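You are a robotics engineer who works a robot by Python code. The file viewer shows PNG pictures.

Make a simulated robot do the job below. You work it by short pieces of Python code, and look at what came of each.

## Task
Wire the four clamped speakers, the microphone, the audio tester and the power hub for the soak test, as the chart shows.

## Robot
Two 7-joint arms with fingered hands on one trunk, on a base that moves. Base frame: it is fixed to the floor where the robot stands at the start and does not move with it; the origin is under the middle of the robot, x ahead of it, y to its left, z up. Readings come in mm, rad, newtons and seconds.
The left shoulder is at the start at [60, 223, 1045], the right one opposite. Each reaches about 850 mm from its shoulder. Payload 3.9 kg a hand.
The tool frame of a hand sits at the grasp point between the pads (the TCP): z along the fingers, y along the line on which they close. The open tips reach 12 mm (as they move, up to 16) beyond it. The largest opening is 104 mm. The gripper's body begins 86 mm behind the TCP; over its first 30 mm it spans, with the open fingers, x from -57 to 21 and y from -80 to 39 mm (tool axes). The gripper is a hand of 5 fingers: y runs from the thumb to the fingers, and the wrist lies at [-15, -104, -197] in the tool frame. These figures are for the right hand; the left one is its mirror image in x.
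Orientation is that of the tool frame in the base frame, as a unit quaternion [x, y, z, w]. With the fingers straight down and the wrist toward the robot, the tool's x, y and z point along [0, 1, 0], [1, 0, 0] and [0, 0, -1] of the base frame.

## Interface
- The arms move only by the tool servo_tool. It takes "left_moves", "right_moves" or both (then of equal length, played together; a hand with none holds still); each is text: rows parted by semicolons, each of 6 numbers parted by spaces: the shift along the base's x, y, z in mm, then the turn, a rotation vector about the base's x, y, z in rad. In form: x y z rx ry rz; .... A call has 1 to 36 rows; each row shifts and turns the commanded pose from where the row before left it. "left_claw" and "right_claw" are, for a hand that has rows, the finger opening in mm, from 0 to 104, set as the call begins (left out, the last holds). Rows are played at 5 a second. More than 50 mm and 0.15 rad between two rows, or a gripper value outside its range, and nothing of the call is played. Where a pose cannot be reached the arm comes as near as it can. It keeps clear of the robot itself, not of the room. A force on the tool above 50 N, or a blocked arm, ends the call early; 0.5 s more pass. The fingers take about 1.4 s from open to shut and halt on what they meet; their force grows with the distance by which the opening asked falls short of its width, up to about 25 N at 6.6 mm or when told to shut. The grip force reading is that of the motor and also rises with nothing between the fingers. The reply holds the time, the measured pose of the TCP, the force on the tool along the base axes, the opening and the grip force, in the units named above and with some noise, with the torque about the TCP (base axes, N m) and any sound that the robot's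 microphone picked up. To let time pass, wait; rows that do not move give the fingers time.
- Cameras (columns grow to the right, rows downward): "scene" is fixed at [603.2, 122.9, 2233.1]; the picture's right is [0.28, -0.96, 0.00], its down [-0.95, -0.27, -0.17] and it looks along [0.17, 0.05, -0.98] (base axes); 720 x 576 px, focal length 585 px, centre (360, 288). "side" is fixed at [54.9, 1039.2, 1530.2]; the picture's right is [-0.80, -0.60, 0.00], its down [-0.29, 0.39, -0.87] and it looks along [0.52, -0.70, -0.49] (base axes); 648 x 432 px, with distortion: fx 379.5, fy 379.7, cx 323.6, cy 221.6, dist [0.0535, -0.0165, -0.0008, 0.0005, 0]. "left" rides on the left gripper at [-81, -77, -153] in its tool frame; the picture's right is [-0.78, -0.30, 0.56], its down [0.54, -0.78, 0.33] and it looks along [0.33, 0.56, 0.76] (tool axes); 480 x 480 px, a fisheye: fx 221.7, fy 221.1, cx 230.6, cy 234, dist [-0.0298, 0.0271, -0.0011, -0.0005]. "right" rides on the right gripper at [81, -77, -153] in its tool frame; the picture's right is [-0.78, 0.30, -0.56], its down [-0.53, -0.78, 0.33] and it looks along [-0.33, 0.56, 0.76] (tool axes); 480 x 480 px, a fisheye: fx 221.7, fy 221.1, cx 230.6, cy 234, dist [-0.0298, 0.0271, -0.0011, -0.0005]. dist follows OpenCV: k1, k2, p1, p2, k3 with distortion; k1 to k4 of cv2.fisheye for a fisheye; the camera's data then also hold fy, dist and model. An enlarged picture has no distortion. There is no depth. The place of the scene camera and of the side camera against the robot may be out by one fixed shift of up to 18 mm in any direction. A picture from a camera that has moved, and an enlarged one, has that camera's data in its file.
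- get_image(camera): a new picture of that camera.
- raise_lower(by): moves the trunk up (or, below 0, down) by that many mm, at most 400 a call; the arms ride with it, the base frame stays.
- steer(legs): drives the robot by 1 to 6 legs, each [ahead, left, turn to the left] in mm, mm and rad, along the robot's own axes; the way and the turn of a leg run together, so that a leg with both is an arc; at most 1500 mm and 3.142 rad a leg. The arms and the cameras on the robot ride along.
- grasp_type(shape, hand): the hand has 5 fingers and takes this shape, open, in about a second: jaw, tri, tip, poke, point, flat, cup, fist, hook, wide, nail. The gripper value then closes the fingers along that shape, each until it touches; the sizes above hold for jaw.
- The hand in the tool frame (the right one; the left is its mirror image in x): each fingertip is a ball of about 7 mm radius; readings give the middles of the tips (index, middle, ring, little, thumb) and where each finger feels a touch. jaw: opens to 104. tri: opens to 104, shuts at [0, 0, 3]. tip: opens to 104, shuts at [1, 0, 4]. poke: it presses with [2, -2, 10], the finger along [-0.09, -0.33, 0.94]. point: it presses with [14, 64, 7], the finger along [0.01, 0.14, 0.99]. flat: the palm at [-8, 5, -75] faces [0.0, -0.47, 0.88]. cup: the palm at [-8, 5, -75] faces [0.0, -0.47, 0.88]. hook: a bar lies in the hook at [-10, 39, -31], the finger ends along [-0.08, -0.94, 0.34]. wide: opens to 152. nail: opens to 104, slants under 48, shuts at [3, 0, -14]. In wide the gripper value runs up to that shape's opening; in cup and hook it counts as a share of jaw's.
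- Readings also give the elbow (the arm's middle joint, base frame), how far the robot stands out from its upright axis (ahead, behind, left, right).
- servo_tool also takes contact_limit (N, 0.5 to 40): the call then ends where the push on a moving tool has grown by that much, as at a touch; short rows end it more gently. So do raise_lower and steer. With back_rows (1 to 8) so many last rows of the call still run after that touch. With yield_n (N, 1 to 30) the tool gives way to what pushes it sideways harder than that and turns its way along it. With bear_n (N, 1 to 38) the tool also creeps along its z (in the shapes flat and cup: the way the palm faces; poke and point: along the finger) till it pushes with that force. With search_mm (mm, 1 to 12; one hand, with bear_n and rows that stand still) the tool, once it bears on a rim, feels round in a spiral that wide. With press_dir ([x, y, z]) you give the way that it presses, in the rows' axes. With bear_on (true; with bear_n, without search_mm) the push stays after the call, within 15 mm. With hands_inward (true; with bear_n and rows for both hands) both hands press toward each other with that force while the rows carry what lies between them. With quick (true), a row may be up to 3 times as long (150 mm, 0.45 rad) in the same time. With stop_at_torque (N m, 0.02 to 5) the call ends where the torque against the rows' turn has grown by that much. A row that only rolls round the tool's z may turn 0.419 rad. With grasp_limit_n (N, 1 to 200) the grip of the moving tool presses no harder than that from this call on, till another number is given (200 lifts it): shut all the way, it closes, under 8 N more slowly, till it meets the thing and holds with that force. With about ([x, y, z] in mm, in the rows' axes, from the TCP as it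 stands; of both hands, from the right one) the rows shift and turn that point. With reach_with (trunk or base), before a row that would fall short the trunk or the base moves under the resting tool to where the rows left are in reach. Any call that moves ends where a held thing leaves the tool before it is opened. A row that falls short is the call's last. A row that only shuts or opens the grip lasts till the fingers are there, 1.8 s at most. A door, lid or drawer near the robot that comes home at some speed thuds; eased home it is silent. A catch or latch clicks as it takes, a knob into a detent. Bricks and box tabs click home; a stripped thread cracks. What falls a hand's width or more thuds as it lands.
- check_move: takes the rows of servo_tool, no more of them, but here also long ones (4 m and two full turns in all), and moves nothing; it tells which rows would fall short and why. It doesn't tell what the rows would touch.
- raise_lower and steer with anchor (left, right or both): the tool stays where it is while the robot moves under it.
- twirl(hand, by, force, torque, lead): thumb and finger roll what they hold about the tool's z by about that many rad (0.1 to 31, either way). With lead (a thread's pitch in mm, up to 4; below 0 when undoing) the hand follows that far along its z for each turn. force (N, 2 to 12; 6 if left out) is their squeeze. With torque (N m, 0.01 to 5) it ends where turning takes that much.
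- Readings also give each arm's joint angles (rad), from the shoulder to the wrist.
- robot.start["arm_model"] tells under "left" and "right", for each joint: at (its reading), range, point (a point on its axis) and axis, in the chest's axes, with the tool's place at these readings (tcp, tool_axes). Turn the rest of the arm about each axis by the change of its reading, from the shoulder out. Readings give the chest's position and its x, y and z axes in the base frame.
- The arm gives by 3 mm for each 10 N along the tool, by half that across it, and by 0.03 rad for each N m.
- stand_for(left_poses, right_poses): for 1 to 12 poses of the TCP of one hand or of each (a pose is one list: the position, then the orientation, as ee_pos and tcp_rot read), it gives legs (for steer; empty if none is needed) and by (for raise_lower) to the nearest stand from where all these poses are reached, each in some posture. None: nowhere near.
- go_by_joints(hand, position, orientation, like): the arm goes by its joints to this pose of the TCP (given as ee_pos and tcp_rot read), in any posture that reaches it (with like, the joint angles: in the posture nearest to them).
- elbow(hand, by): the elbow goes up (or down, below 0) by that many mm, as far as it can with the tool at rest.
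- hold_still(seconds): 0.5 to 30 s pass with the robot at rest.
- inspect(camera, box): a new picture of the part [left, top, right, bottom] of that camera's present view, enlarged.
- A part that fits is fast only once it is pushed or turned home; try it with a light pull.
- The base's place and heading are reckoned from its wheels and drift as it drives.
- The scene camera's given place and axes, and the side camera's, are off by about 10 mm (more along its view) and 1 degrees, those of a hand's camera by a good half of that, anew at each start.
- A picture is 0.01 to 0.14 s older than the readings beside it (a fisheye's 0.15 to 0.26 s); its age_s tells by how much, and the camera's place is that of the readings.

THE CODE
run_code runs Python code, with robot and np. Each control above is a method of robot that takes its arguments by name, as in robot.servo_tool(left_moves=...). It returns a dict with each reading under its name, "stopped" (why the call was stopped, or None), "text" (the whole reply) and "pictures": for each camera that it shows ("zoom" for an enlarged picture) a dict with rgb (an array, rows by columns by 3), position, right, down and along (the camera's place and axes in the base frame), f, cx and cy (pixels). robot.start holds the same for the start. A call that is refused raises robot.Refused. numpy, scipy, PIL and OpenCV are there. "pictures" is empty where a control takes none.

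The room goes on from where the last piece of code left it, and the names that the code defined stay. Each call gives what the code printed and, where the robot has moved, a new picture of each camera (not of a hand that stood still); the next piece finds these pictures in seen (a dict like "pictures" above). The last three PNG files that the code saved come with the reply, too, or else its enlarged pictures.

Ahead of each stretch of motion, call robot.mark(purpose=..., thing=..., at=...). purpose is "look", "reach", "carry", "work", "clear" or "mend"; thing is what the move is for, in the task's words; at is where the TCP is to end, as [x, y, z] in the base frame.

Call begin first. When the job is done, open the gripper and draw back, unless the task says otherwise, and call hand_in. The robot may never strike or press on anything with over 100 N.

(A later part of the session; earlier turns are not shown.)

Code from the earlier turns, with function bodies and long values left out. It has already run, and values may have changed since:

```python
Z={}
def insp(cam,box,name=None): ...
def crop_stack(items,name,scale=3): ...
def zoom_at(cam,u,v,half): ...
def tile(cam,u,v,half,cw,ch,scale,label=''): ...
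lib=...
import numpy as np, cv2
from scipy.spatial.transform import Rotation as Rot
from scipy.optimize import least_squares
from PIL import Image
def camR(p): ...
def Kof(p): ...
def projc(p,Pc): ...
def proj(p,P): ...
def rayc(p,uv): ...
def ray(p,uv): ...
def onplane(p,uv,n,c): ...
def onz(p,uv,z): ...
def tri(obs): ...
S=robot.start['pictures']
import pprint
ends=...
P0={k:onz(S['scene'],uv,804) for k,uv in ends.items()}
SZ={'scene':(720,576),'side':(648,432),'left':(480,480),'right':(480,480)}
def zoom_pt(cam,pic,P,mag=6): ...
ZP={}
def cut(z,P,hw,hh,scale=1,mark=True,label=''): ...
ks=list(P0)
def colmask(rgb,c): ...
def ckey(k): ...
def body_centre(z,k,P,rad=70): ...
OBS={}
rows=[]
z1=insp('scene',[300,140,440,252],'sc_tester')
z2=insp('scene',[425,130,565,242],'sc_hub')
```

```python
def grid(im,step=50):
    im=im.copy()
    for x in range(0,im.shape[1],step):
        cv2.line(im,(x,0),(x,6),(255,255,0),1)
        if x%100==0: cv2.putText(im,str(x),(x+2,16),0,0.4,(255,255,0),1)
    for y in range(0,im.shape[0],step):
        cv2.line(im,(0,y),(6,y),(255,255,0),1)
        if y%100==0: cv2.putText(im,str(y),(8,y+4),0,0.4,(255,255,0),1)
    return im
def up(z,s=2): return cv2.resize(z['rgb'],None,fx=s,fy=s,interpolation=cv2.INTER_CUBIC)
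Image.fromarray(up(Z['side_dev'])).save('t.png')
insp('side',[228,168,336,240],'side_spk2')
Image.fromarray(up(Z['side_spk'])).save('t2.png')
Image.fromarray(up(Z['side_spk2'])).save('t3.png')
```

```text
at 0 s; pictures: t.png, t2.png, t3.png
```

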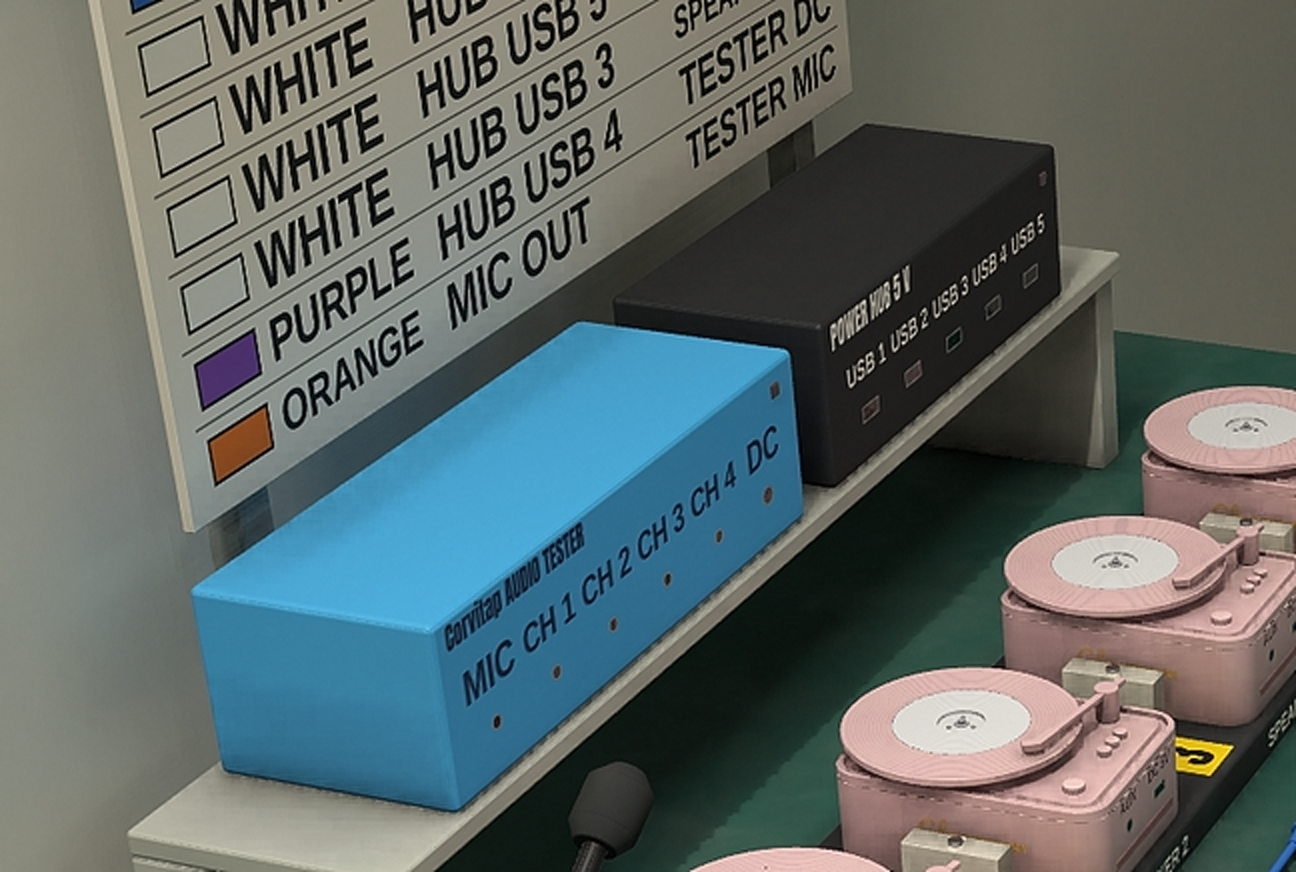

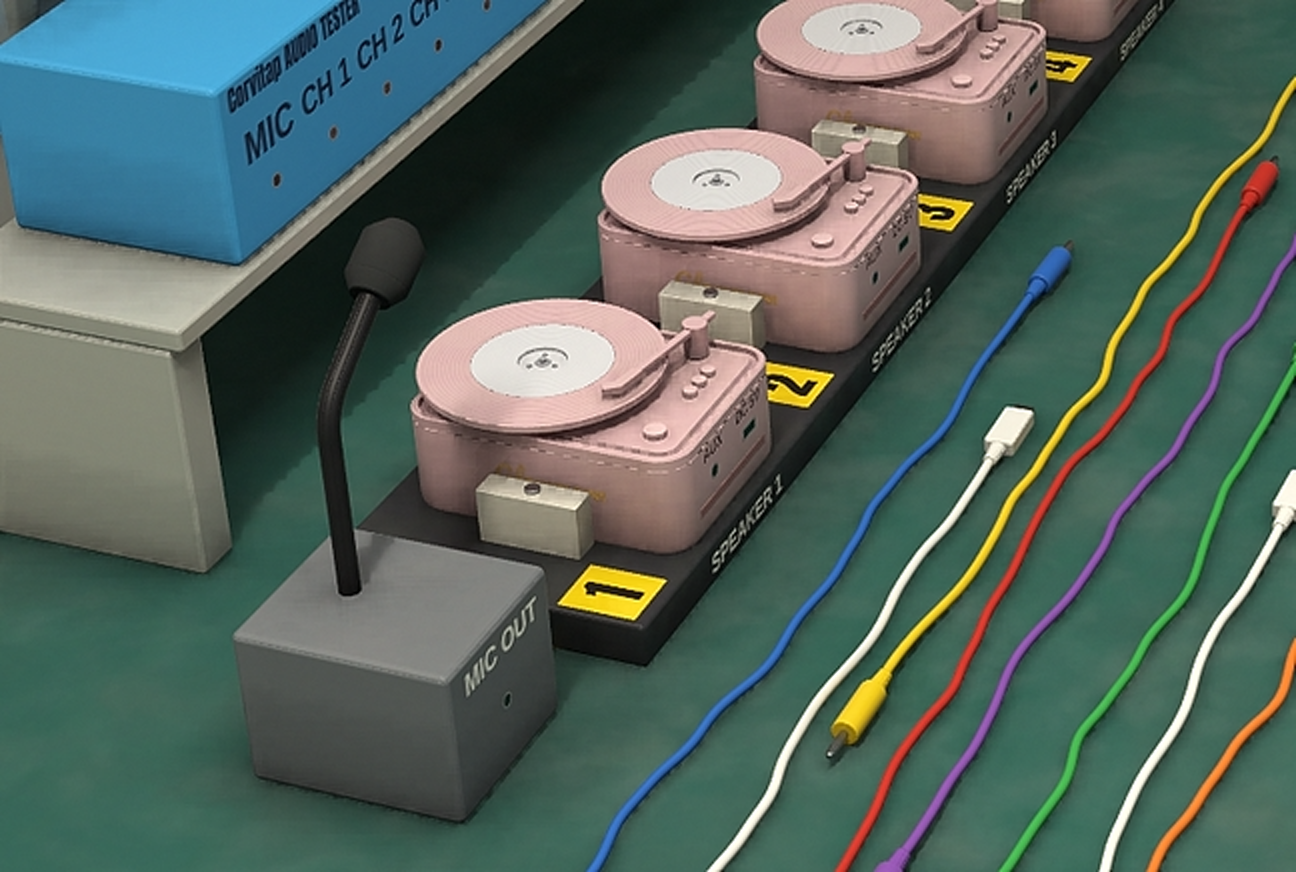

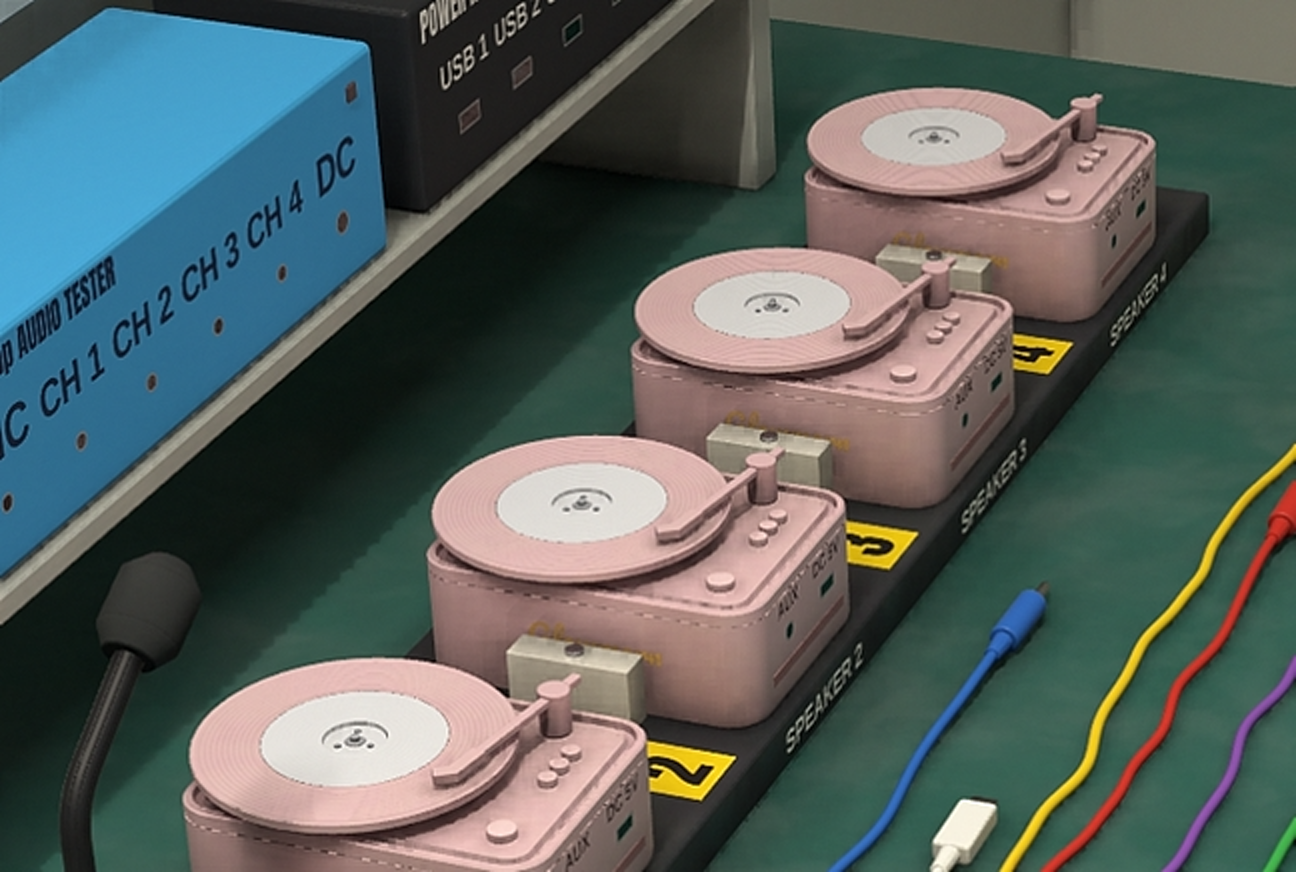

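```python
insp('scene',[250,205,370,301],'sc_s1'); insp('scene',[365,200,485,296],'sc_s23'); insp('scene',[445,195,565,291],'sc_s34')
Image.fromarray(np.vstack([np.hstack([Z['sc_s1']['rgb'],Z['sc_s23']['rgb']]),np.hstack([Z['sc_s34']['rgb'],Z['sc_s34']['rgb']*0])])).save('t.png')
insp('right',[80,80,170,170],'r1'); insp('right',[160,100,250,190],'r2')
Image.fromarray(np.hstack([up(Z['r1']),up(Z['r2'])])).save('t2.png')
insp('left',[205,110,305,225],'l1'); insp('left',[255,60,350,155],'l2')
print(Z['l1']['rgb'].shape,Z['l2']['rgb'].shape)
Image.fromarray(np.hstack([up(Z['l1']),up(Z['l2'])])).save('t3.png')
```

```text
(480, 480, 3) (480, 480, 3)
at 0 s; pictures: t.png, t2.png, t3.png
```

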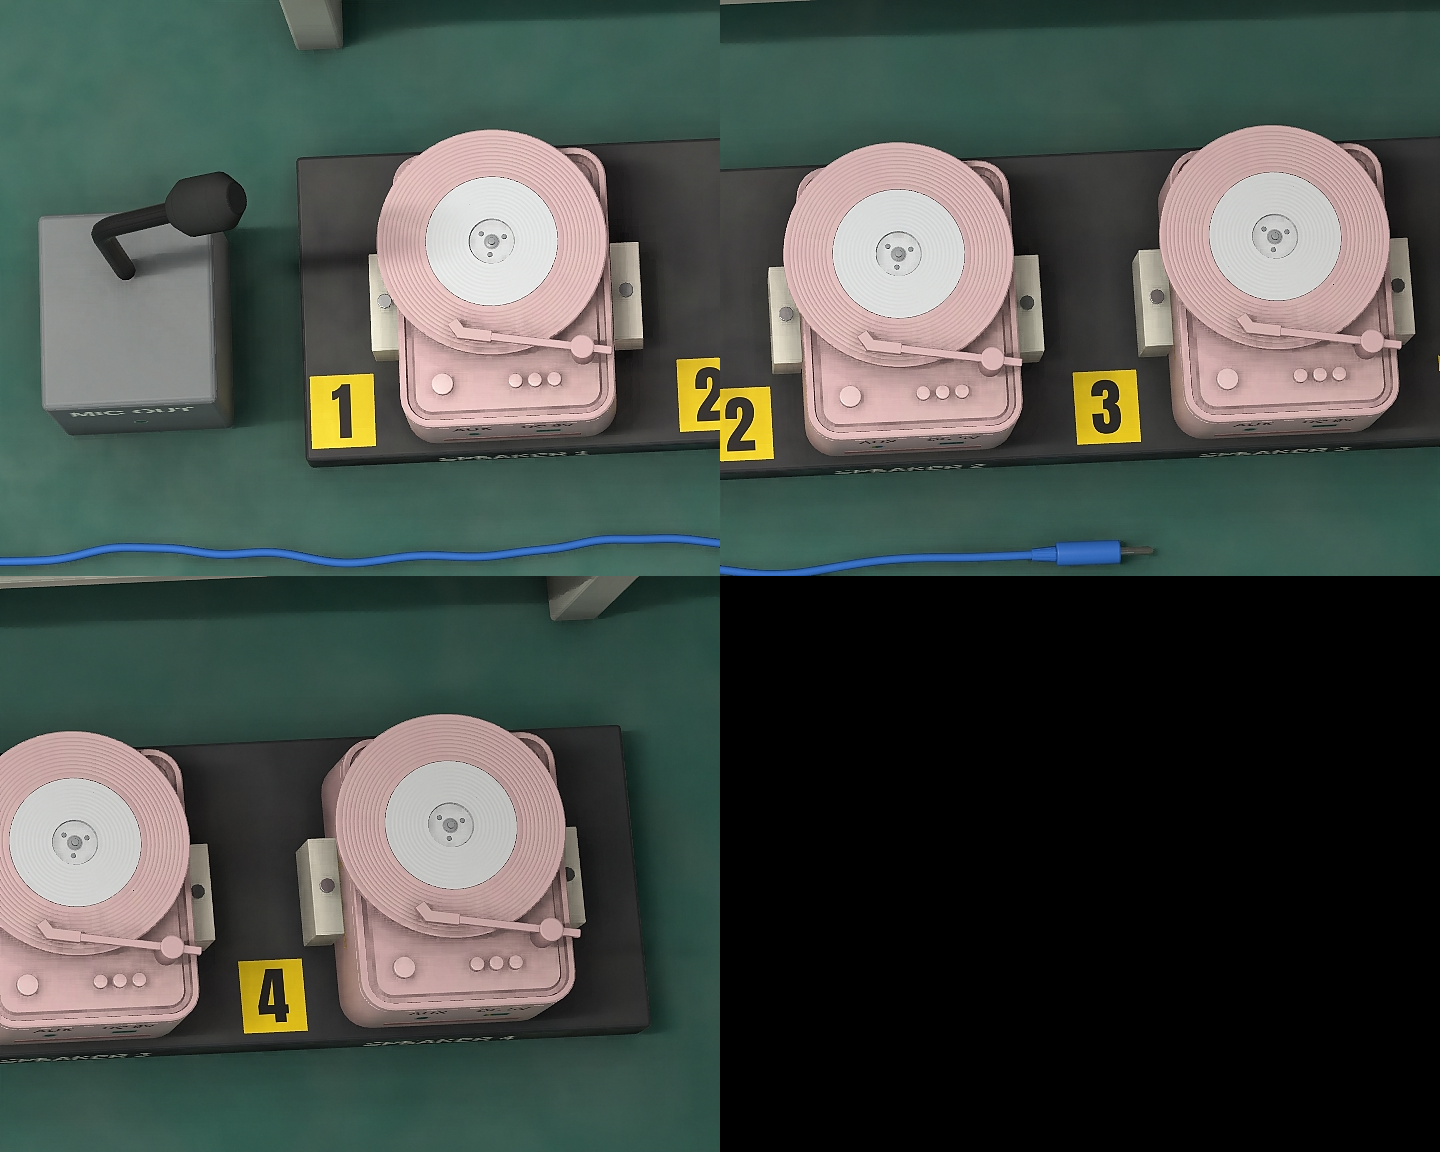

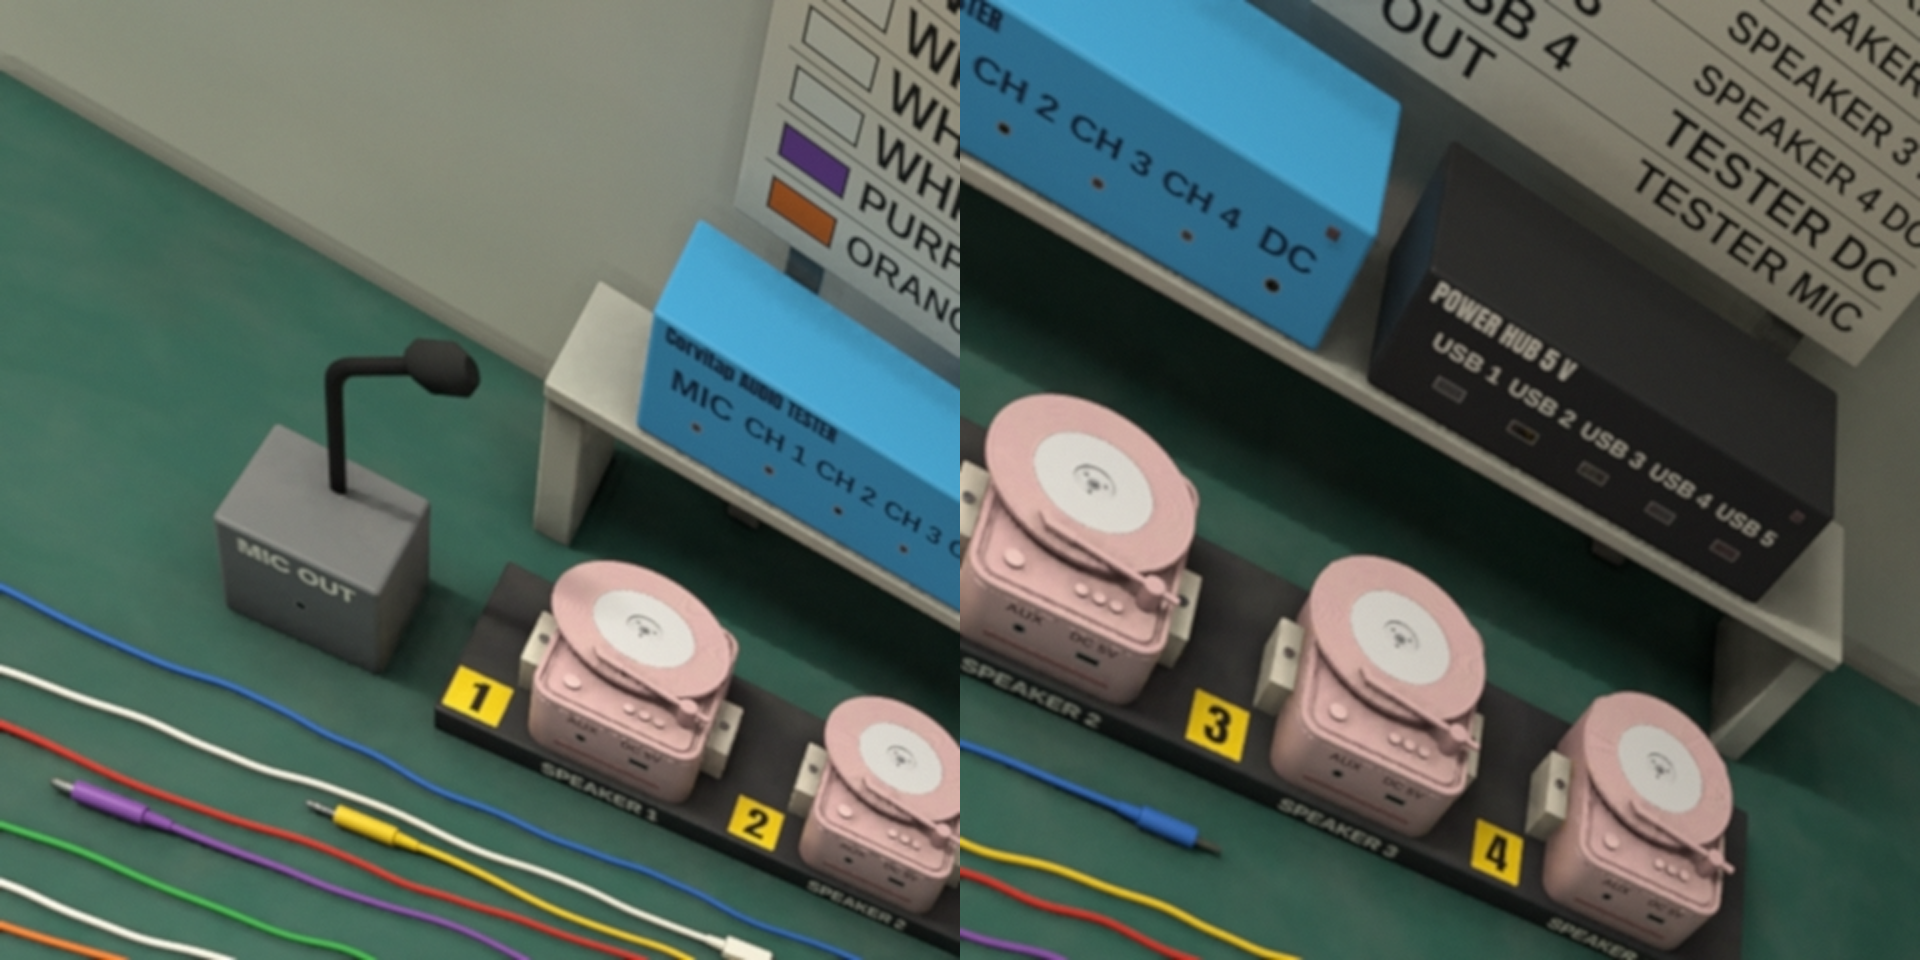

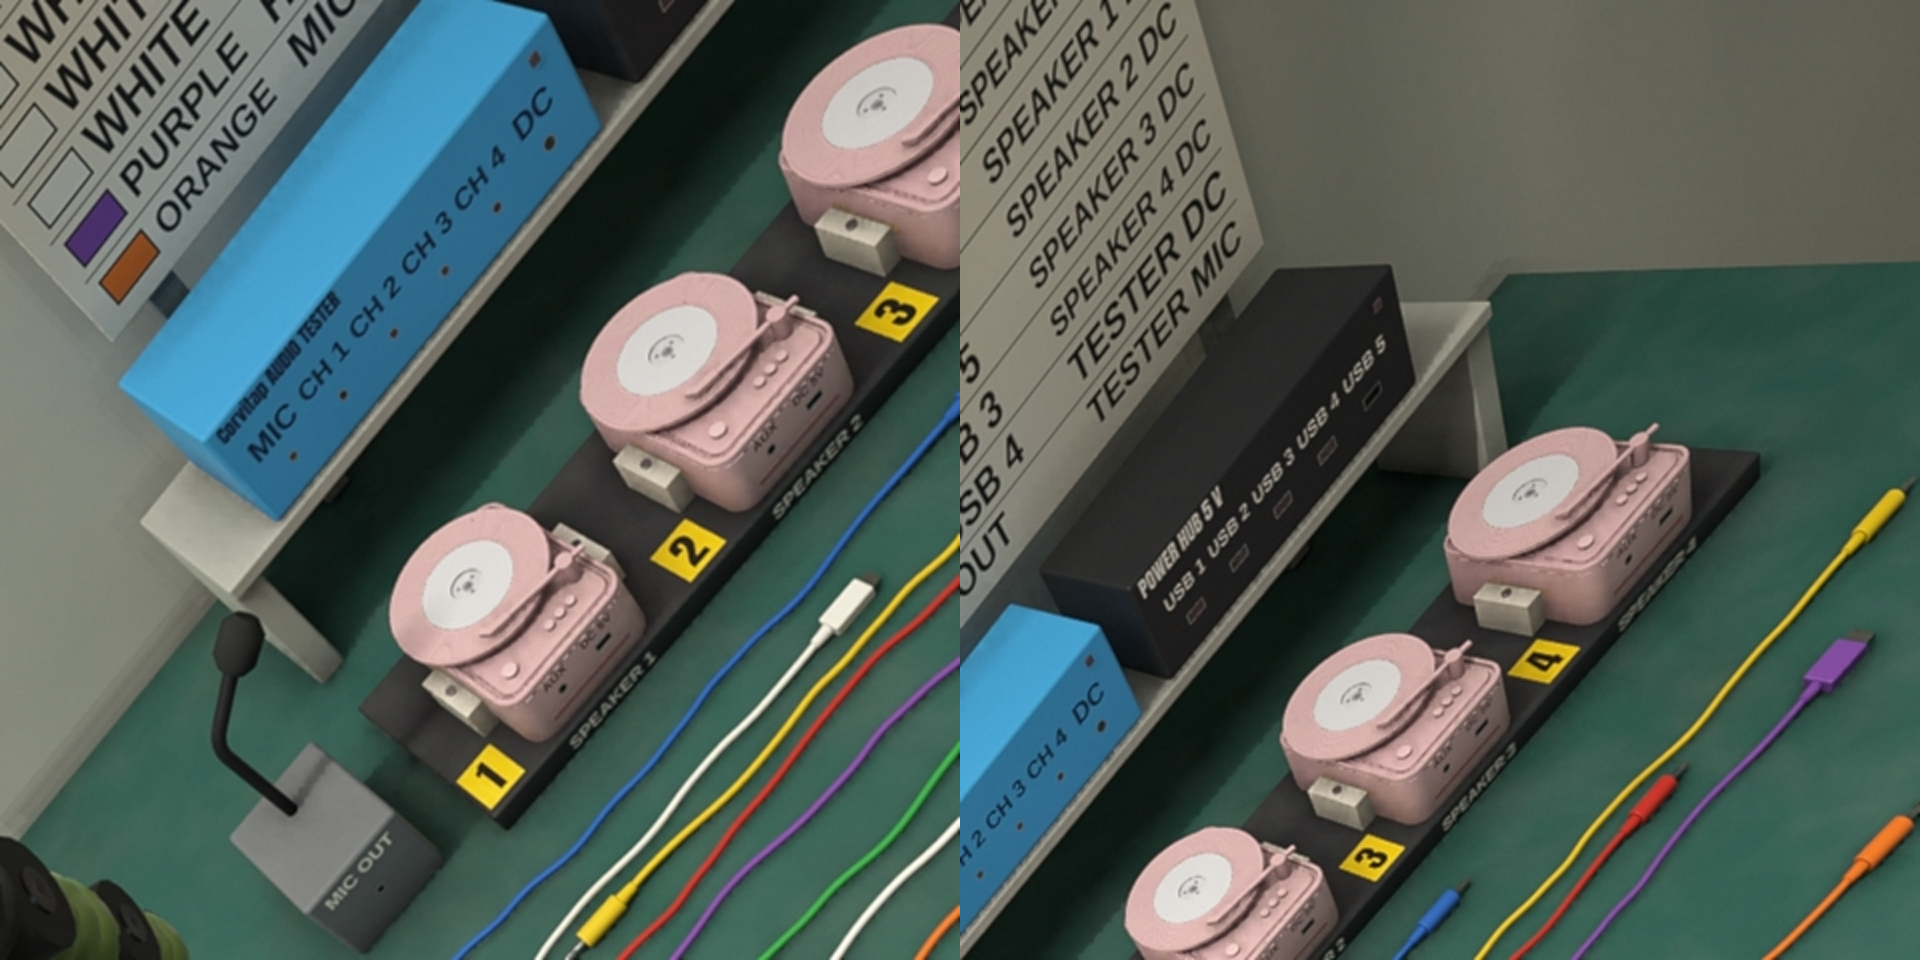

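```python
M=[]  # (cam, name, pic, uv)
def add(cam,pic,d,sc=1,off=(0,0)):
    for k,uv in d.items(): M.append((cam,k,Z[pic],(np.array(uv,float)-off)/sc))
add('scene','sc_tester',{'MIC':(135,295.5),'CH1':(224,291.5),'CH2':(313,287.5),'CH3':(402,283.5),'CH4':(491,279.5),'TDC':(580,275),'d1':(164.5,541),'d2':(487,526),'tled':(617.5,245),'tTL':(54,57),'tTR':(642,30),'tFL':(61,262),'tFR':(656,235)})
add('scene','sc_hub',{'U1':(857,317),'U2':(946,313),'U3':(1034.5,309),'U4':(1123,305),'U5':(1212,301),'d3':(887,563),'d4':(1209,548),'hled':(1277,270)},1,(720,0))
add('scene','sc_s1',{'MO':(141,421.5),'A1':(474,434),'D1':(548,430.5),'k1':(442,384),'n1':(343,411)})
add('scene','sc_s23',{'A2':(877,446.5),'D2':(951,443.5),'A3':(1250,429.5),'D3':(1324,426),'k2':(849.5,396),'k3':(1227,379),'n3':(1106.5,407)},1,(720,0))
add('scene','sc_s34',{'A4':(423,1018),'D4':(497,1014.5),'k4':(404,967),'n4':(273,996)},1,(0,576))
add('side','side_dev',{'MIC':(497,722),'CH1':(557,672),'CH2':(613.5,624.5),'CH3':(667.5,579.5),'CH4':(719,537),'TDC':(768,495.5),'U1':(870.5,409.5),'U2':(913,374),'U3':(954,340),'U4':(993,307.5),'U5':(1030.5,276),'tled':(775,390),'hled':(1042.5,178),'d2':(961.5,722),'d3':(1115.5,563),'d4':(1245.5,426.5),'tTL':(192,592),'tFL':(434,631),'tTR':(579,321),'tFR':(789,349)},2)
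add('side','side_spk',{'MO':(507,700),'A1':(715,470),'D1':(749,429.5),'d1':(542.5,361),'k1':(654.5,430),'n1':(613,594)},2)
add('side','side_spk2',{'A2':(790,631),'D2':(826.5,586),'A3':(965.5,420.5),'D3':(996,381),'A4':(1114,241),'D4':(1140.5,209),'k2':(720,580),'k3':(903,372),'k4':(1058,195.5)},2)
add('right','r1',{'MO':(300,605),'MIC':(696,428),'CH1':(768.5,470),'CH2':(838,511),'CH3':(903,549),'d1':(644,629),'A1':(581,738),'D1':(638,765),'n1':(478,697),'k1':(572,681)},2)
add('right','r2',{'CH4':(1187,235),'TDC':(1272,286),'tled':(1333,234),'U1':(1449,389),'U2':(1523,432),'U3':(1593,473),'U4':(1660,513),'U5':(1724.5,550),'hled':(1797,517),'d2':(1094,483),'d3':(1400,637),'d4':(1659,766),'A2':(1018.5,628),'D2':(1087,660),'A3':(1337.5,774),'D3':(1395,800),'A4':(1607,897),'D4':(1656,918),'n3':(1217,725),'n4':(1497,853),'k2':(1014,558),'k3':(1338,711),'k4':(1612,841)},2,(960,0))
add('left','l1',{'MO':(381,888),'MIC':(293,456),'CH1':(343.5,395),'CH2':(394,333),'CH3':(445.5,271),'CH4':(497,207.5),'TDC':(549.5,143.5),'tled':(535,59),'d1':(466,585),'d2':(666.5,350),'d3':(877,104),'A1':(562.5,688),'D1':(603,641),'A2':(771,449),'D2':(814,401),'n1':(490,777),'n3':(897,311),'k1':(510,669),'k2':(718,429)},2)
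add('left','l2',{'U1':(1196,611),'U2':(1239,558),'U3':(1283,505),'U4':(1327,451),'U5':(1372,396),'hled':(1377.5,305),'d4':(1531,491),'A3':(1446.5,768),'D3':(1481.5,727),'A4':(1628,560),'D4':(1665.5,517),'n4':(1543,661),'k4':(1586,541),'k3':(1404,750)},2,(960,0))
bad={('left','w1A'),('right','w1A'),('scene','grL'),('right','w2A'),('right','w3A')}
for (cam,k),(z,c) in OBS.items():
    if (cam,k) not in bad: M.append((cam,k,z,c+0.5))
names=sorted({m[1] for m in M}); 
names=[n for n in names if sum(m[1]==n for m in M)>=2]
M=[m for m in M if m[1] in names]
X0=np.array([tri([(m[2],m[3]) for m in M if m[1]==n])[0] for n in names])
cams=['scene','side','left','right']
rays=np.array([ray(m[2],m[3]) for m in M]); ci=np.array([cams.index(m[0]) for m in M]); pi=np.array([names.index(m[1]) for m in M])
C0=np.array([S[c]['position'] for c in cams]); isplug=np.array([m[1] in ends for m in M])
plugs=[names.index(k) for k in ends if k in names]
def res(x,full=False):
    dC=x[:12].reshape(4,3);dR=x[12:24].reshape(4,3);sh=x[24:27];zt=x[27];X=x[28:].reshape(-1,3)
    C=C0+dC; C[:2]+=sh
    d=Rot.from_rotvec(dR[ci]).apply(rays)
    e=np.cross(X[pi]-C[ci],d)
    w=np.where(isplug,1.0,0.4)[:,None]
    if full: return e
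    return np.r_[(e/w).ravel(),(dC/np.array([8,8,4,4])[:,None]).ravel(),(dR/np.array([.012,.012,.007,.007])[:,None]).ravel(),sh/10,(X[plugs,2]-zt)/1.0]
sol=least_squares(res,np.r_[np.zeros(27),804,X0.ravel()],loss='soft_l1',x_scale='jac')
x=sol.x;print(x[:12].reshape(4,3),np.degrees(x[12:24].reshape(4,3)),x[24:28])
e=np.linalg.norm(res(x,True),axis=1);print('rms',np.sqrt((e**2).mean()),[(M[i][0],M[i][1],round(e[i],1)) for i in np.argsort(-e)[:10]])
XW=dict(zip(names,x[28:].reshape(-1,3)))
u=XW['U5']-XW['MIC'];u2=XW['d4']-XW['d1'];print('angle',np.degrees(np.arctan2(u[0],-u[1])),np.degrees(np.arctan2(u2[0],-u2[1])))
ang=np.arctan2(u[0],-u[1]);RT=Rot.from_rotvec([0,0,ang]).as_matrix()
for n in names: print(n,XW[n].round(1),(RT.T@XW[n]).round(1))
```

```text
[[ -8.206  13.451  -7.095]
 [ 10.377 -14.975   1.091]
 [ -3.227  -5.05    4.098]
 [  2.922   5.245  -2.024]] [[-0.211  0.566 -0.908]
 [ 0.221  0.025  0.056]
 [-0.475 -0.33  -0.371]
 [ 0.098  0.119  0.261]] [  0.953  -0.281  -8.795 818.784]
rms 9.326867886655553 [('left', 'w2A', np.float64(135.7)), ('scene', 'w2A', np.float64(2.1)), ('right', 'orL', np.float64(1.7)), ('right', 'blL', np.float64(1.4)), ('right', 'd4', np.float64(1.1)), ('left', 'd4', np.float64(0.9)), ('side', 'w2A', np.float64(0.8)), ('side', 'w4A', np.float64(0.8)), ('side', 'w2C', np.float64(0.7)), ('side', 'w3A', np.float64(0.6))]
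angle 17.814821296198154 17.783853529979673
A1 [819.6 271.3 852.8] [863.3   7.6 852.8]
A2 [864.7 130.7 852.9] [ 863.3 -140.1  852.9]
A3 [909.9 -10.3 852.8] [ 863.1 -288.2  852.8]
A4 [ 955.3 -151.3  852.9] [ 863.2 -436.3  852.9]
CH1 [993.6 281.  939.2] [1032.   -36.5  939.2]
CH2 [1005.8  243.4  939.2] [1032.   -76.   939.2]
CH3 [1017.7  205.9  939.2] [1032.  -115.3  939.2]
CH4 [1029.9  168.4  939.2] [1032.  -154.7  939.2]
D1 [828.6 243.4 852.5] [863.4 -21.8 852.5]
D2 [873.7 102.7 852.6] [ 863.2 -169.6  852.6]
D3 [919.  -38.3 853.3] [ 863.2 -317.6  853.3]
D4 [ 964.5 -179.2  853. ] [ 863.4 -465.7  853. ]
MIC [981.7 318.6 939.1] [1032.1    3.   939.1]
MO [791.7 402.3 840.9] [876.9 140.8 840.9]
TDC [1042.1  130.8  939.1] [1032.2 -194.3  939.1]
U1 [1069.3   46.5  939.3] [1032.2 -282.9  939.3]
U2 [1081.4    8.8  939.3] [1032.2 -322.5  939.3]
U3 [1093.3  -28.7  939.4] [1032.1 -361.8  939.4]
U4 [1105.4  -66.2  939.3] [1032.1 -401.2  939.3]
U5 [1117.4 -103.7  939.5] [1032.1 -440.6  939.5]
blL [675.3 602.7 818.5] [827.3 367.2 818.5]
blR [851.1  38.3 819.1] [ 822.  -223.9  819.1]
d1 [891.1 283.  878.4] [935.   -3.2 878.4]
d2 [936.2 142.  878.7] [ 934.8 -151.2  878.7]
d3 [981.3   1.3 878.6] [ 934.7 -299.   878.6]
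d4 [1026.5 -139.3  879.1] [ 934.7 -446.6  879.1]
grL [547.7 579.3 818.7] [698.7 383.9 818.7]
grR [733.6  17.8 818.9] [ 703.8 -207.5  818.9]
hled [1122.4 -120.5  978.4] [1031.7 -458.2  978.4]
k1 [832.3 286.7 872.6] [880.2  18.3 872.6]
k2 [877.5 146.  872.7] [ 880.1 -129.5  872.7]
k3 [922.6   5.2 873.1] [ 880.  -277.3  873.1]
k4 [ 968.1 -135.9  872.8] [ 880.1 -425.6  872.8]
n1 [818.3 327.1 830.6] [879.2  61.1 830.6]
n3 [908.6  45.4 831.4] [ 878.9 -234.8  831.4]
n4 [954.2 -95.6 831.1] [ 879.1 -382.9  831.1]
orL [546.5 445.2 818. ] [656.5 256.7 818. ]
orR [ 716.8 -121.3  818.8] [ 645.3 -334.8  818.8]
puL [647.7 385.1 819. ] [734.4 168.5 819. ]
puR [ 829.2 -178.   818.3] [ 735.  -423.1  818.3]
reL [637.  484.5 818.5] [754.7 266.4 818.5]
reR [825.4 -76.5 818.9] [ 762.4 -325.4  818.9]
tFL [972.9 345.8 987.1] [1032.1   31.6  987.1]
tFR [1050.8  104.3  988.6] [1032.3 -222.2  988.6]
tTL [1061.   374.1  987. ] [1124.6   31.5  987. ]
tTR [1138.5  132.2  988.5] [1124.3 -222.4  988.5]
tled [1045.9  118.6  977.7] [1032.  -207.1  977.7]
w1A [595.1 705.9 819.3] [782.6 490.  819.3]
w1C [787.8 144.7 819. ] [ 794.3 -103.2  819. ]
w2A [493.7 680.1 818.6] [678.1 496.4 818.6]
w2C [674.2 116.1 818.3] [677.4 -95.7 818.3]
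w3A [448.8 550.  819.4] [595.6 386.3 819.4]
w3C [656.8  -6.1 818.6] [ 623.4 -206.7  818.6]
w4A [486.7 379.8 819.5] [579.6 212.7 819.5]
w4C [ 673.5 -183.9  818.9] [ 585.  -381.1  818.9]
yeL [715.7 314.6 818.6] [777.7  80.6 818.6]
yeR [ 896.8 -249.2  818.9] [ 777.6 -511.6  818.9]
at 0 s; pictures: none, as the robot has not moved
```

```python
BA={c:(x[:12].reshape(4,3)[i]+(x[24:27] if i<2 else 0),x[12:24].reshape(4,3)[i]) for i,c in enumerate(cams)}
def corr0(cam,p):
    q=dict(p);dC,dR=BA[cam];R=Rot.from_rotvec(dR)
    q['position']=RT.T@(p['position']+dC)
    for a in ('right','down','along'): q[a]=RT.T@R.apply(p[a])
    return q
XT={k:RT.T@v for k,v in XW.items()}
ST={c:corr0(c,S[c]) for c in cams}
for uv in [(0,426),(625,396),(598,152),(300,411)]: print('table',onz(ST['scene'],uv,814.3))
for uv in [(302,62),(602,49)]: print('chart top',onplane(ST['scene'],uv,[1,0,0],1135))
print(tri([(ST['scene'],(302,62)),(ST['side'],(177,80))]),tri([(ST['scene'],(602,49)),(ST['side'],(257,60))]))
insp('side',[290,200,620,420],'side_base'); insp('right',[0,190,260,450],'r_base'); insp('left',[230,170,480,420],'l_base')
```

```text
table [553.468 791.699 814.3  ]
table [ 552.833 -677.706  814.3  ]
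table [1160.448 -683.054  814.3  ]
table [554.545  89.694 814.3  ]
chart top [1135.      16.708 1331.332]
chart top [1135.    -477.677 1331.372]
(array([1130.36 ,   15.754, 1337.685]), [0.858606563461254, 0.8586065634610324]) (array([1134.102, -475.525, 1335.145]), [1.2909902139663636, 1.2909902139661686])
at 0 s; pictures: 125_zoom.png, 126_zoom.png, 127_zoom.png
```

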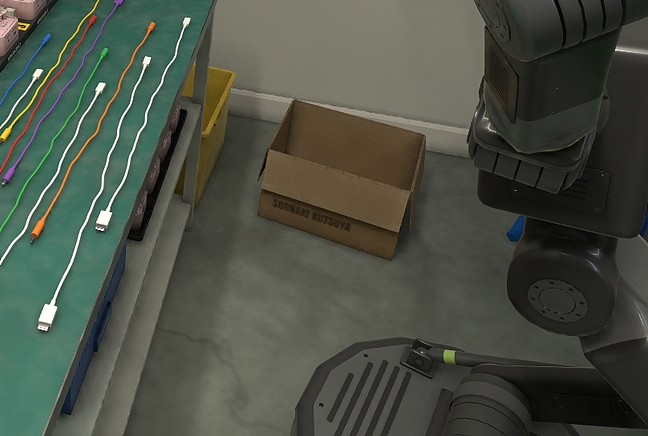

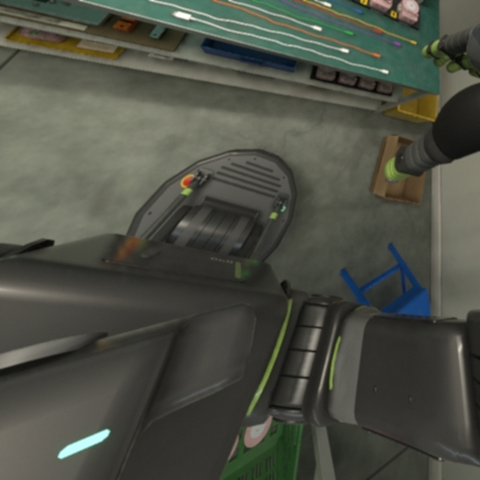

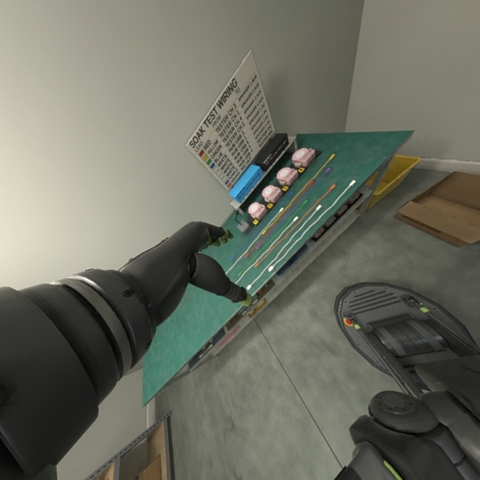

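```python
E,e=tri([(ST['scene'],(299,538)),(ST['right'],(50,328)),(ST['left'],(386,351))]);print('estop',E,RT@E,e)
for zz in (200,250,300):
    print(zz,[ (RT@onz(ST['scene'],uv,zz)).round() for uv in [(360,485),(388,490),(325,490),(412,512),(430,560),(290,517),(270,565)]])
    print('   side',[ (RT@onz(corr0('side',Z['side_base']),uv,zz)).round() for uv in [(297,410),(320,367),(355,343),(410,338)]])
    print('   right',[ (RT@onz(corr0('right',Z['r_base']),uv,zz)).round() for uv in [(240,149),(275,153),(293,175),(296,205),(190,164),(150,195)]])
# shelf edges: lines along Y; intersect the planes seen from two cameras
def lineXZ(obs):
    A=[];b=[]
    for p,uv in obs:
        d=ray(p,uv);n=np.array([d[2],-d[0]]);n/=np.linalg.norm(n);A.append(n);b.append(n@p['position'][[0,2]])
    return np.linalg.lstsq(np.array(A),np.array(b),rcond=None)[0]
insp('left',[280,200,400,320],'l_shelf'); insp('right',[20,200,170,300],'r_shelf')
Image.fromarray(np.hstack([up(Z['l_shelf']),up(Z['r_shelf'])])).save('t.png')
for c in cams: print(c,ST[c]['position'])
```

```text
estop [132.595 161.785 250.989] [ 76.741 194.593 250.989] [4.30032277898111, 5.990727992427649, 3.837188020675945]
200 [array([280.,  49., 200.]), array([289., -45., 200.]), array([234., 157., 200.]), array([ 242., -138.,  200.]), array([ 113., -232.,  200.]), array([122., 245., 200.]), array([-37., 266., 200.])]
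   side [array([265.,  29., 200.]), array([265., -89., 200.]), array([ 228., -189.,  200.]), array([ 139., -270.,  200.])]
   right [array([235., 127., 200.]), array([270., -15., 200.]), array([ 209., -149.,  200.]), array([  99., -238.,  200.]), array([125., 246., 200.]), array([  0., 278., 200.])]
250 [array([288.,  51., 250.]), array([296., -40., 250.]), array([243., 156., 250.]), array([ 251., -132.,  250.]), array([ 125., -222.,  250.]), array([134., 242., 250.]), array([-21., 263., 250.])]
   side [array([258.,  67., 250.]), array([257., -47., 250.]), array([ 221., -143.,  250.]), array([ 137., -221.,  250.])]
   right [array([237., 122., 250.]), array([270., -14., 250.]), array([ 212., -144.,  250.]), array([ 106., -229.,  250.]), array([131., 236., 250.]), array([ 11., 267., 250.])]
300 [array([295.,  53., 300.]), array([304., -36., 300.]), array([252., 155., 300.]), array([ 259., -125.,  300.]), array([ 137., -213.,  300.]), array([146., 239., 300.]), array([ -5., 259., 300.])]
   side [array([250., 105., 300.]), array([250.,  -5., 300.]), array([215., -97., 300.]), array([ 134., -172.,  300.])]
   right [array([238., 118., 300.]), array([271., -14., 300.]), array([ 215., -138.,  300.]), array([ 113., -220.,  300.]), array([137., 227., 300.]), array([ 22., 256., 300.])]
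scene [ 609.     -52.779 2217.209]
side [ 376.321  954.584 1522.496]
left [ 361.215  119.047 1452.598]
right [ 271.529  -87.313 1511.576]
at 0 s; pictures: t.png
```

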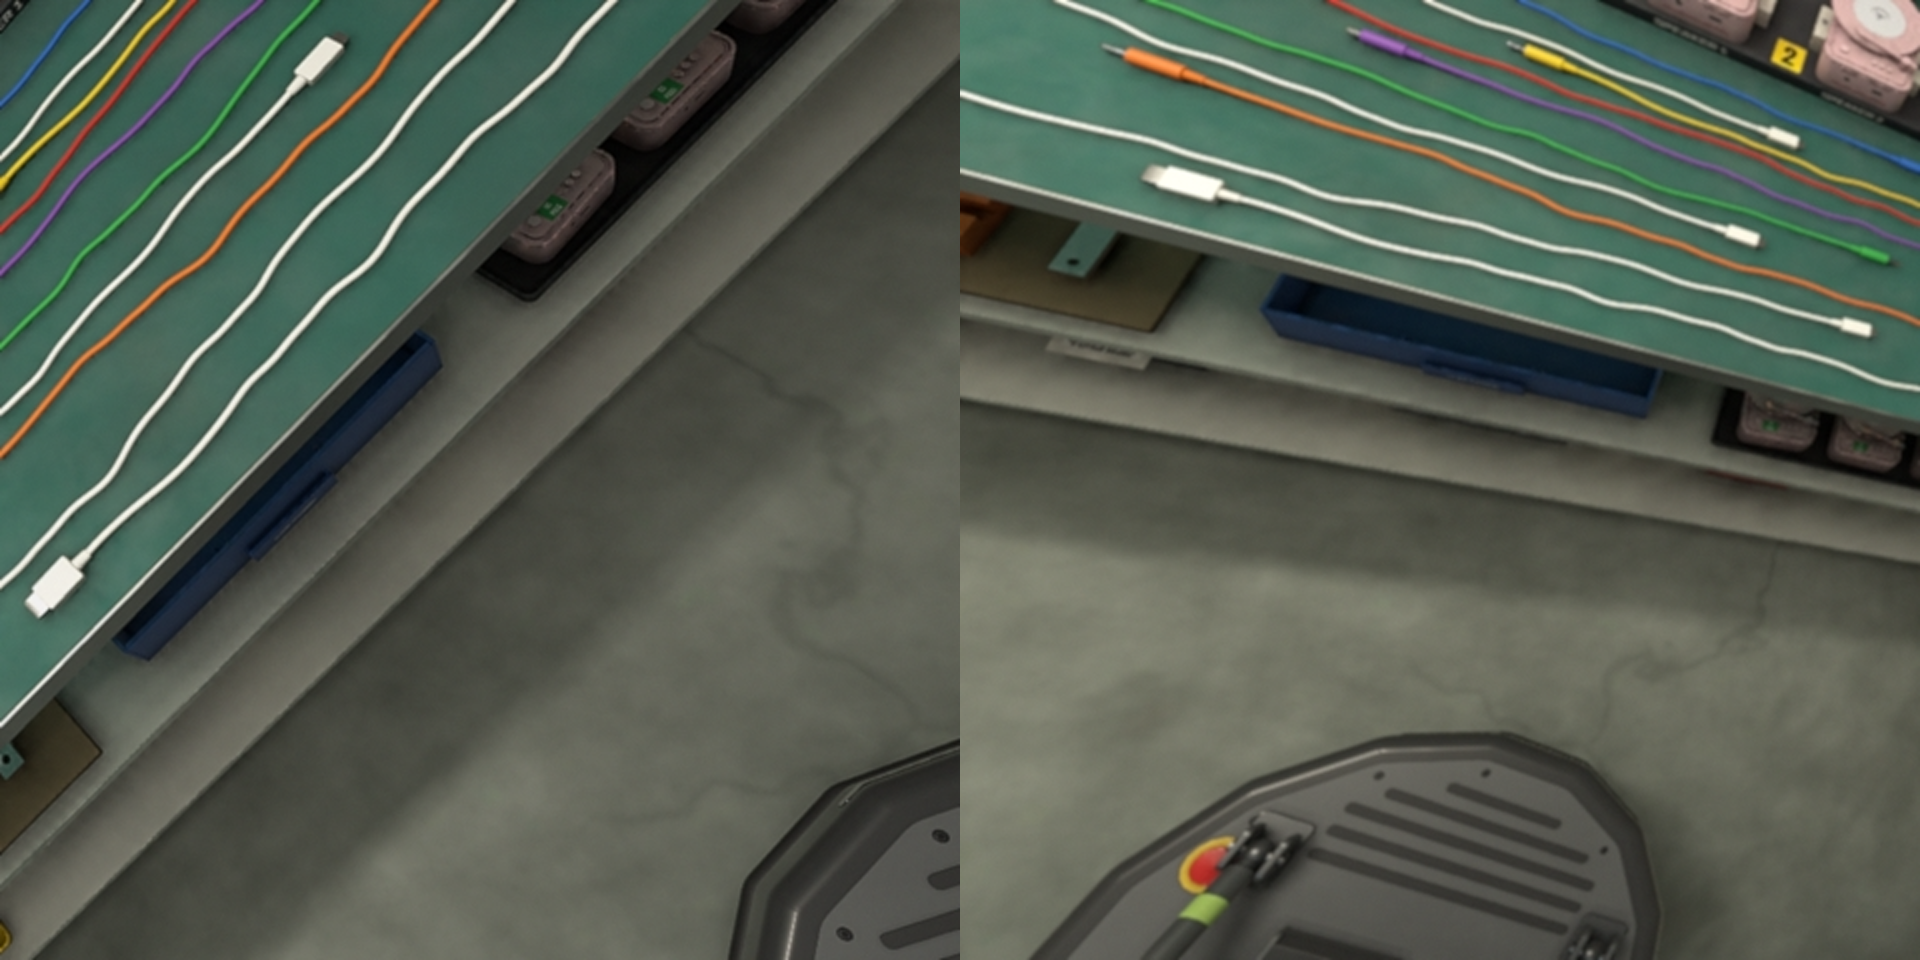

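```python
L=corr0('left',Z['l_shelf']);Rr=corr0('right',Z['r_shelf']);Sd=corr0('side',Z['side_base'])
print(tri([(L,(74,329.5)),(Rr,(159.5,167))]),tri([(L,(220.5,182)),(Rr,(343.5,207))]))
print('mid',lineXZ([(L,(150,290)),(Rr,(200,199)),(Sd,(140,310))]))
print('low',lineXZ([(L,(345,163)),(Rr,(407,272)),(Sd,(160,315))]))
for zz in (100,150,200,250): print(zz,onz(L,(345,163),zz),onz(Rr,(407,272),zz))
lib2=r'''
AM=robot.start['arm_model']
def fk_chest(h,q):
    m=AM[h];R=np.eye(3);t=np.zeros(3);pts=[];axs=[]
    for i in range(7):
        a=np.array(m['axis'][i]);a=a/np.linalg.norm(a);p=np.array(m['point'][i])
        pts.append(R@p+t);axs.append(R@a)
        th=q[i]-m['at'][i];K=np.array([[0,-a[2],a[1]],[a[2],0,-a[0]],[-a[1],a[0],0]])
        Ri=np.eye(3)+np.sin(th)*K+(1-np.cos(th))*K@K
        t=R@(p-Ri@p)+t;R=R@Ri
    return R@np.array(m['tcp'])+t,R@np.array(m['tool_axes']).T,np.array(pts),np.array(axs)
def ik(h,P,Rm,chestP,chestR,q0,iters=60):
    Pc=chestR.T@(P-chestP);Rc=chestR.T@Rm
    rg=np.array(AM[h]['range']);q=np.array(q0,float)
    for it in range(iters):
        p,R,pts,axs=fk_chest(h,q)
        e=np.r_[(Pc-p)/300,Rot.from_matrix(Rc@R.T).as_rotvec()]
        if np.linalg.norm(e)<1e-3: break
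        J=np.vstack([np.cross(axs,p-pts).T/300,axs.T])
        act=np.ones(7,bool)
        for _ in range(3):
            Ja=J*act
            dq=Ja.T@np.linalg.solve(Ja@Ja.T+0.003*np.eye(6),e)
            hit=((q+dq<rg[:,0]+0.02)&(dq<0))|((q+dq>rg[:,1]-0.02)&(dq>0))
            hit&=act&(np.minimum(q-rg[:,0],rg[:,1]-q)<0.03)
            if not hit.any(): break
            act&=~hit
        dq*=min(1,0.4/np.abs(dq).max())
        q=np.clip(q+dq,rg[:,0]+0.02,rg[:,1]-0.02)
    return q,np.linalg.norm(e),pts@chestR.T+chestP
'''
exec(lib2)
st=robot.start
cP=np.array(st['chest position']);cR=np.array(st['chest axes']).T
for h in ('left','right'):
    p,R,pts,_=fk_chest(h,st[h+'_joint angles']);print(cP+cR@p,st[h+'_ee_pos'],(pts@cR.T+cP).round())
    print('in tool',((pts-p)@R).round())
```

```text
(array([610.317, 253.65 , 460.218]), [0.08586019036620487, 0.08586019036625057]) (array([613.141, -63.708, 458.613]), [1.6567644871410399, 1.6567644871407177])
mid [557.003 498.356]
low [586.882  -3.107]
100 [ 571.055 -286.606  100.   ] [ 565.376 -285.744  100.   ]
150 [ 563.298 -271.61   150.   ] [ 554.968 -278.715  150.   ]
200 [ 555.541 -256.615  200.   ] [ 544.559 -271.687  200.   ]
250 [ 547.784 -241.62   250.   ] [ 534.151 -264.658  250.   ]
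[ 385.776  307.099 1295.968] [387.6, 308.1, 1294.9] [[  59.  153. 1045.]
 [  59.  223. 1045.]
 [  60.  289. 1118.]
 [  78.  431. 1297.]
 [ 141.  407. 1369.]
 [ 282.  322. 1493.]
 [ 315.  322. 1449.]]
in tool [[-153. -327.  252.]
 [ -84. -327.  252.]
 [ -18. -325.  179.]
 [ 125. -308.   -1.]
 [ 100. -244.  -73.]
 [  15. -104. -197.]
 [  15.  -71. -153.]]
[ 357.048  -88.848 1362.469] [358.6, -87.5, 1361.6] [[  59. -154. 1045.]
 [  59. -223. 1045.]
 [  96. -252. 1131.]
 [ 184. -300. 1339.]
 [ 210. -247. 1418.]
 [ 253. -104. 1560.]
 [ 286. -104. 1516.]]
in tool [[ -66. -298.  318.]
 [-136. -298.  318.]
 [-164. -260.  231.]
 [-211. -173.   24.]
 [-158. -147.  -56.]
 [ -15. -104. -197.]
 [ -15.  -71. -153.]]
at 0 s; pictures: none, as the robot has not moved
```

```python
import time
for nm,a,b in [('box far-left',(561,434),(424,277)),('box near-left',(555,541),(496,298)),('box far-right',(668,449),(436,251)),('box near-right',(665,566),(504,266))]:
    print(nm,tri([(ST['scene'],a),(ST['side'],b)]))
print('wall',onz(ST['side'],(515,277),0),onz(ST['side'],(412,260),0))
print('stool feet',[onz(ST['right'],uv,0).round() for uv in [(169,408),(209,399)]],onz(ST['side'],(550,320),0))
robot.mark(purpose='reach',thing='blue lead, right plug',at=[851,38,900])
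r=robot.grasp_type(shape='nail',hand='left'); print(r['text'])
```

```text
box far-left (array([ 409.025, -687.476,  308.872]), [15.021546076698979, 15.02154607669903])
box near-left (array([  80.099, -636.528,  304.628]), [22.47940823782686, 22.479408237826846])
box far-right (array([  354.147, -1048.391,   250.625]), [0.2042898266392771, 0.20428982663908246])
box near-right (array([  -0.861, -982.065,  271.079]), [4.988814782548682, 4.9888147825485705])
wall [ -146.156 -1299.334     0.   ] [  495.934 -1276.618     0.   ]
stool feet [array([-350., -620.,    0.]), array([-293., -935.,    0.])] [-289.274 -946.418    0.   ]
time_s: 0.9
left_ee_pos: [387.2, 308.3, 1295.0]
left_tcp_rot: [0.707, 0.707, -0.002, 0.001]
left_force: [-0.1, 0.3, -0.3]
left_wrist_torque: [-0.04, -0.03, 0.01]
left_gripper_width: 103.2
left_finger_force: 0.1
left_shape: nail
left_fingertips: [[-1.5, 58.7, 3.0], [9.0, -2.7, -42.7], [24.3, -8.2, -49.9], [36.3, -8.6, -55.5], [-0.1, -58.5, 1.7]]
left_joint angles: [0.155, 2.407, 0.824, 1.386, 2.19, -1.646, 0.428]
left_elbow: [80.0, 431.9, 1297.5]
right_ee_pos: [358.3, -87.3, 1362.0]
right_tcp_rot: [0.707, 0.707, -0.001, 0.0]
right_force: [-0.3, 0.2, 0.7]
right_wrist_torque: [0.01, 0.0, -0.03]
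right_gripper_width: 103.7
right_finger_force: 0.0
right_shape: jaw
right_fingertips: [[6.4, 58.3, 3.3], [-11.2, 59.0, 4.1], [-27.5, 58.9, 0.2], [-42.8, 56.9, -18.6], [0.0, -59.0, 2.5]]
right_joint angles: [2.911, 0.293, -1.477, 1.065, -1.225, 2.011, -2.267]
right_elbow: [188.1, -296.5, 1340.1]
trunk travel left (down, up): [-170.0, 222.0]
robot x, y, heading: [3.0, -1.2, -0.001]
stands out: [454.0, 426.0, 512.0, 368.0]
chest position: [19.7, 0.7, 1051.1]
chest axes: [[0.9846, -0.0002, -0.1748], [0.0, 1.0, -0.001], [0.1748, 0.001, 0.9846]]
at 1 s; pictures: scene, side
```

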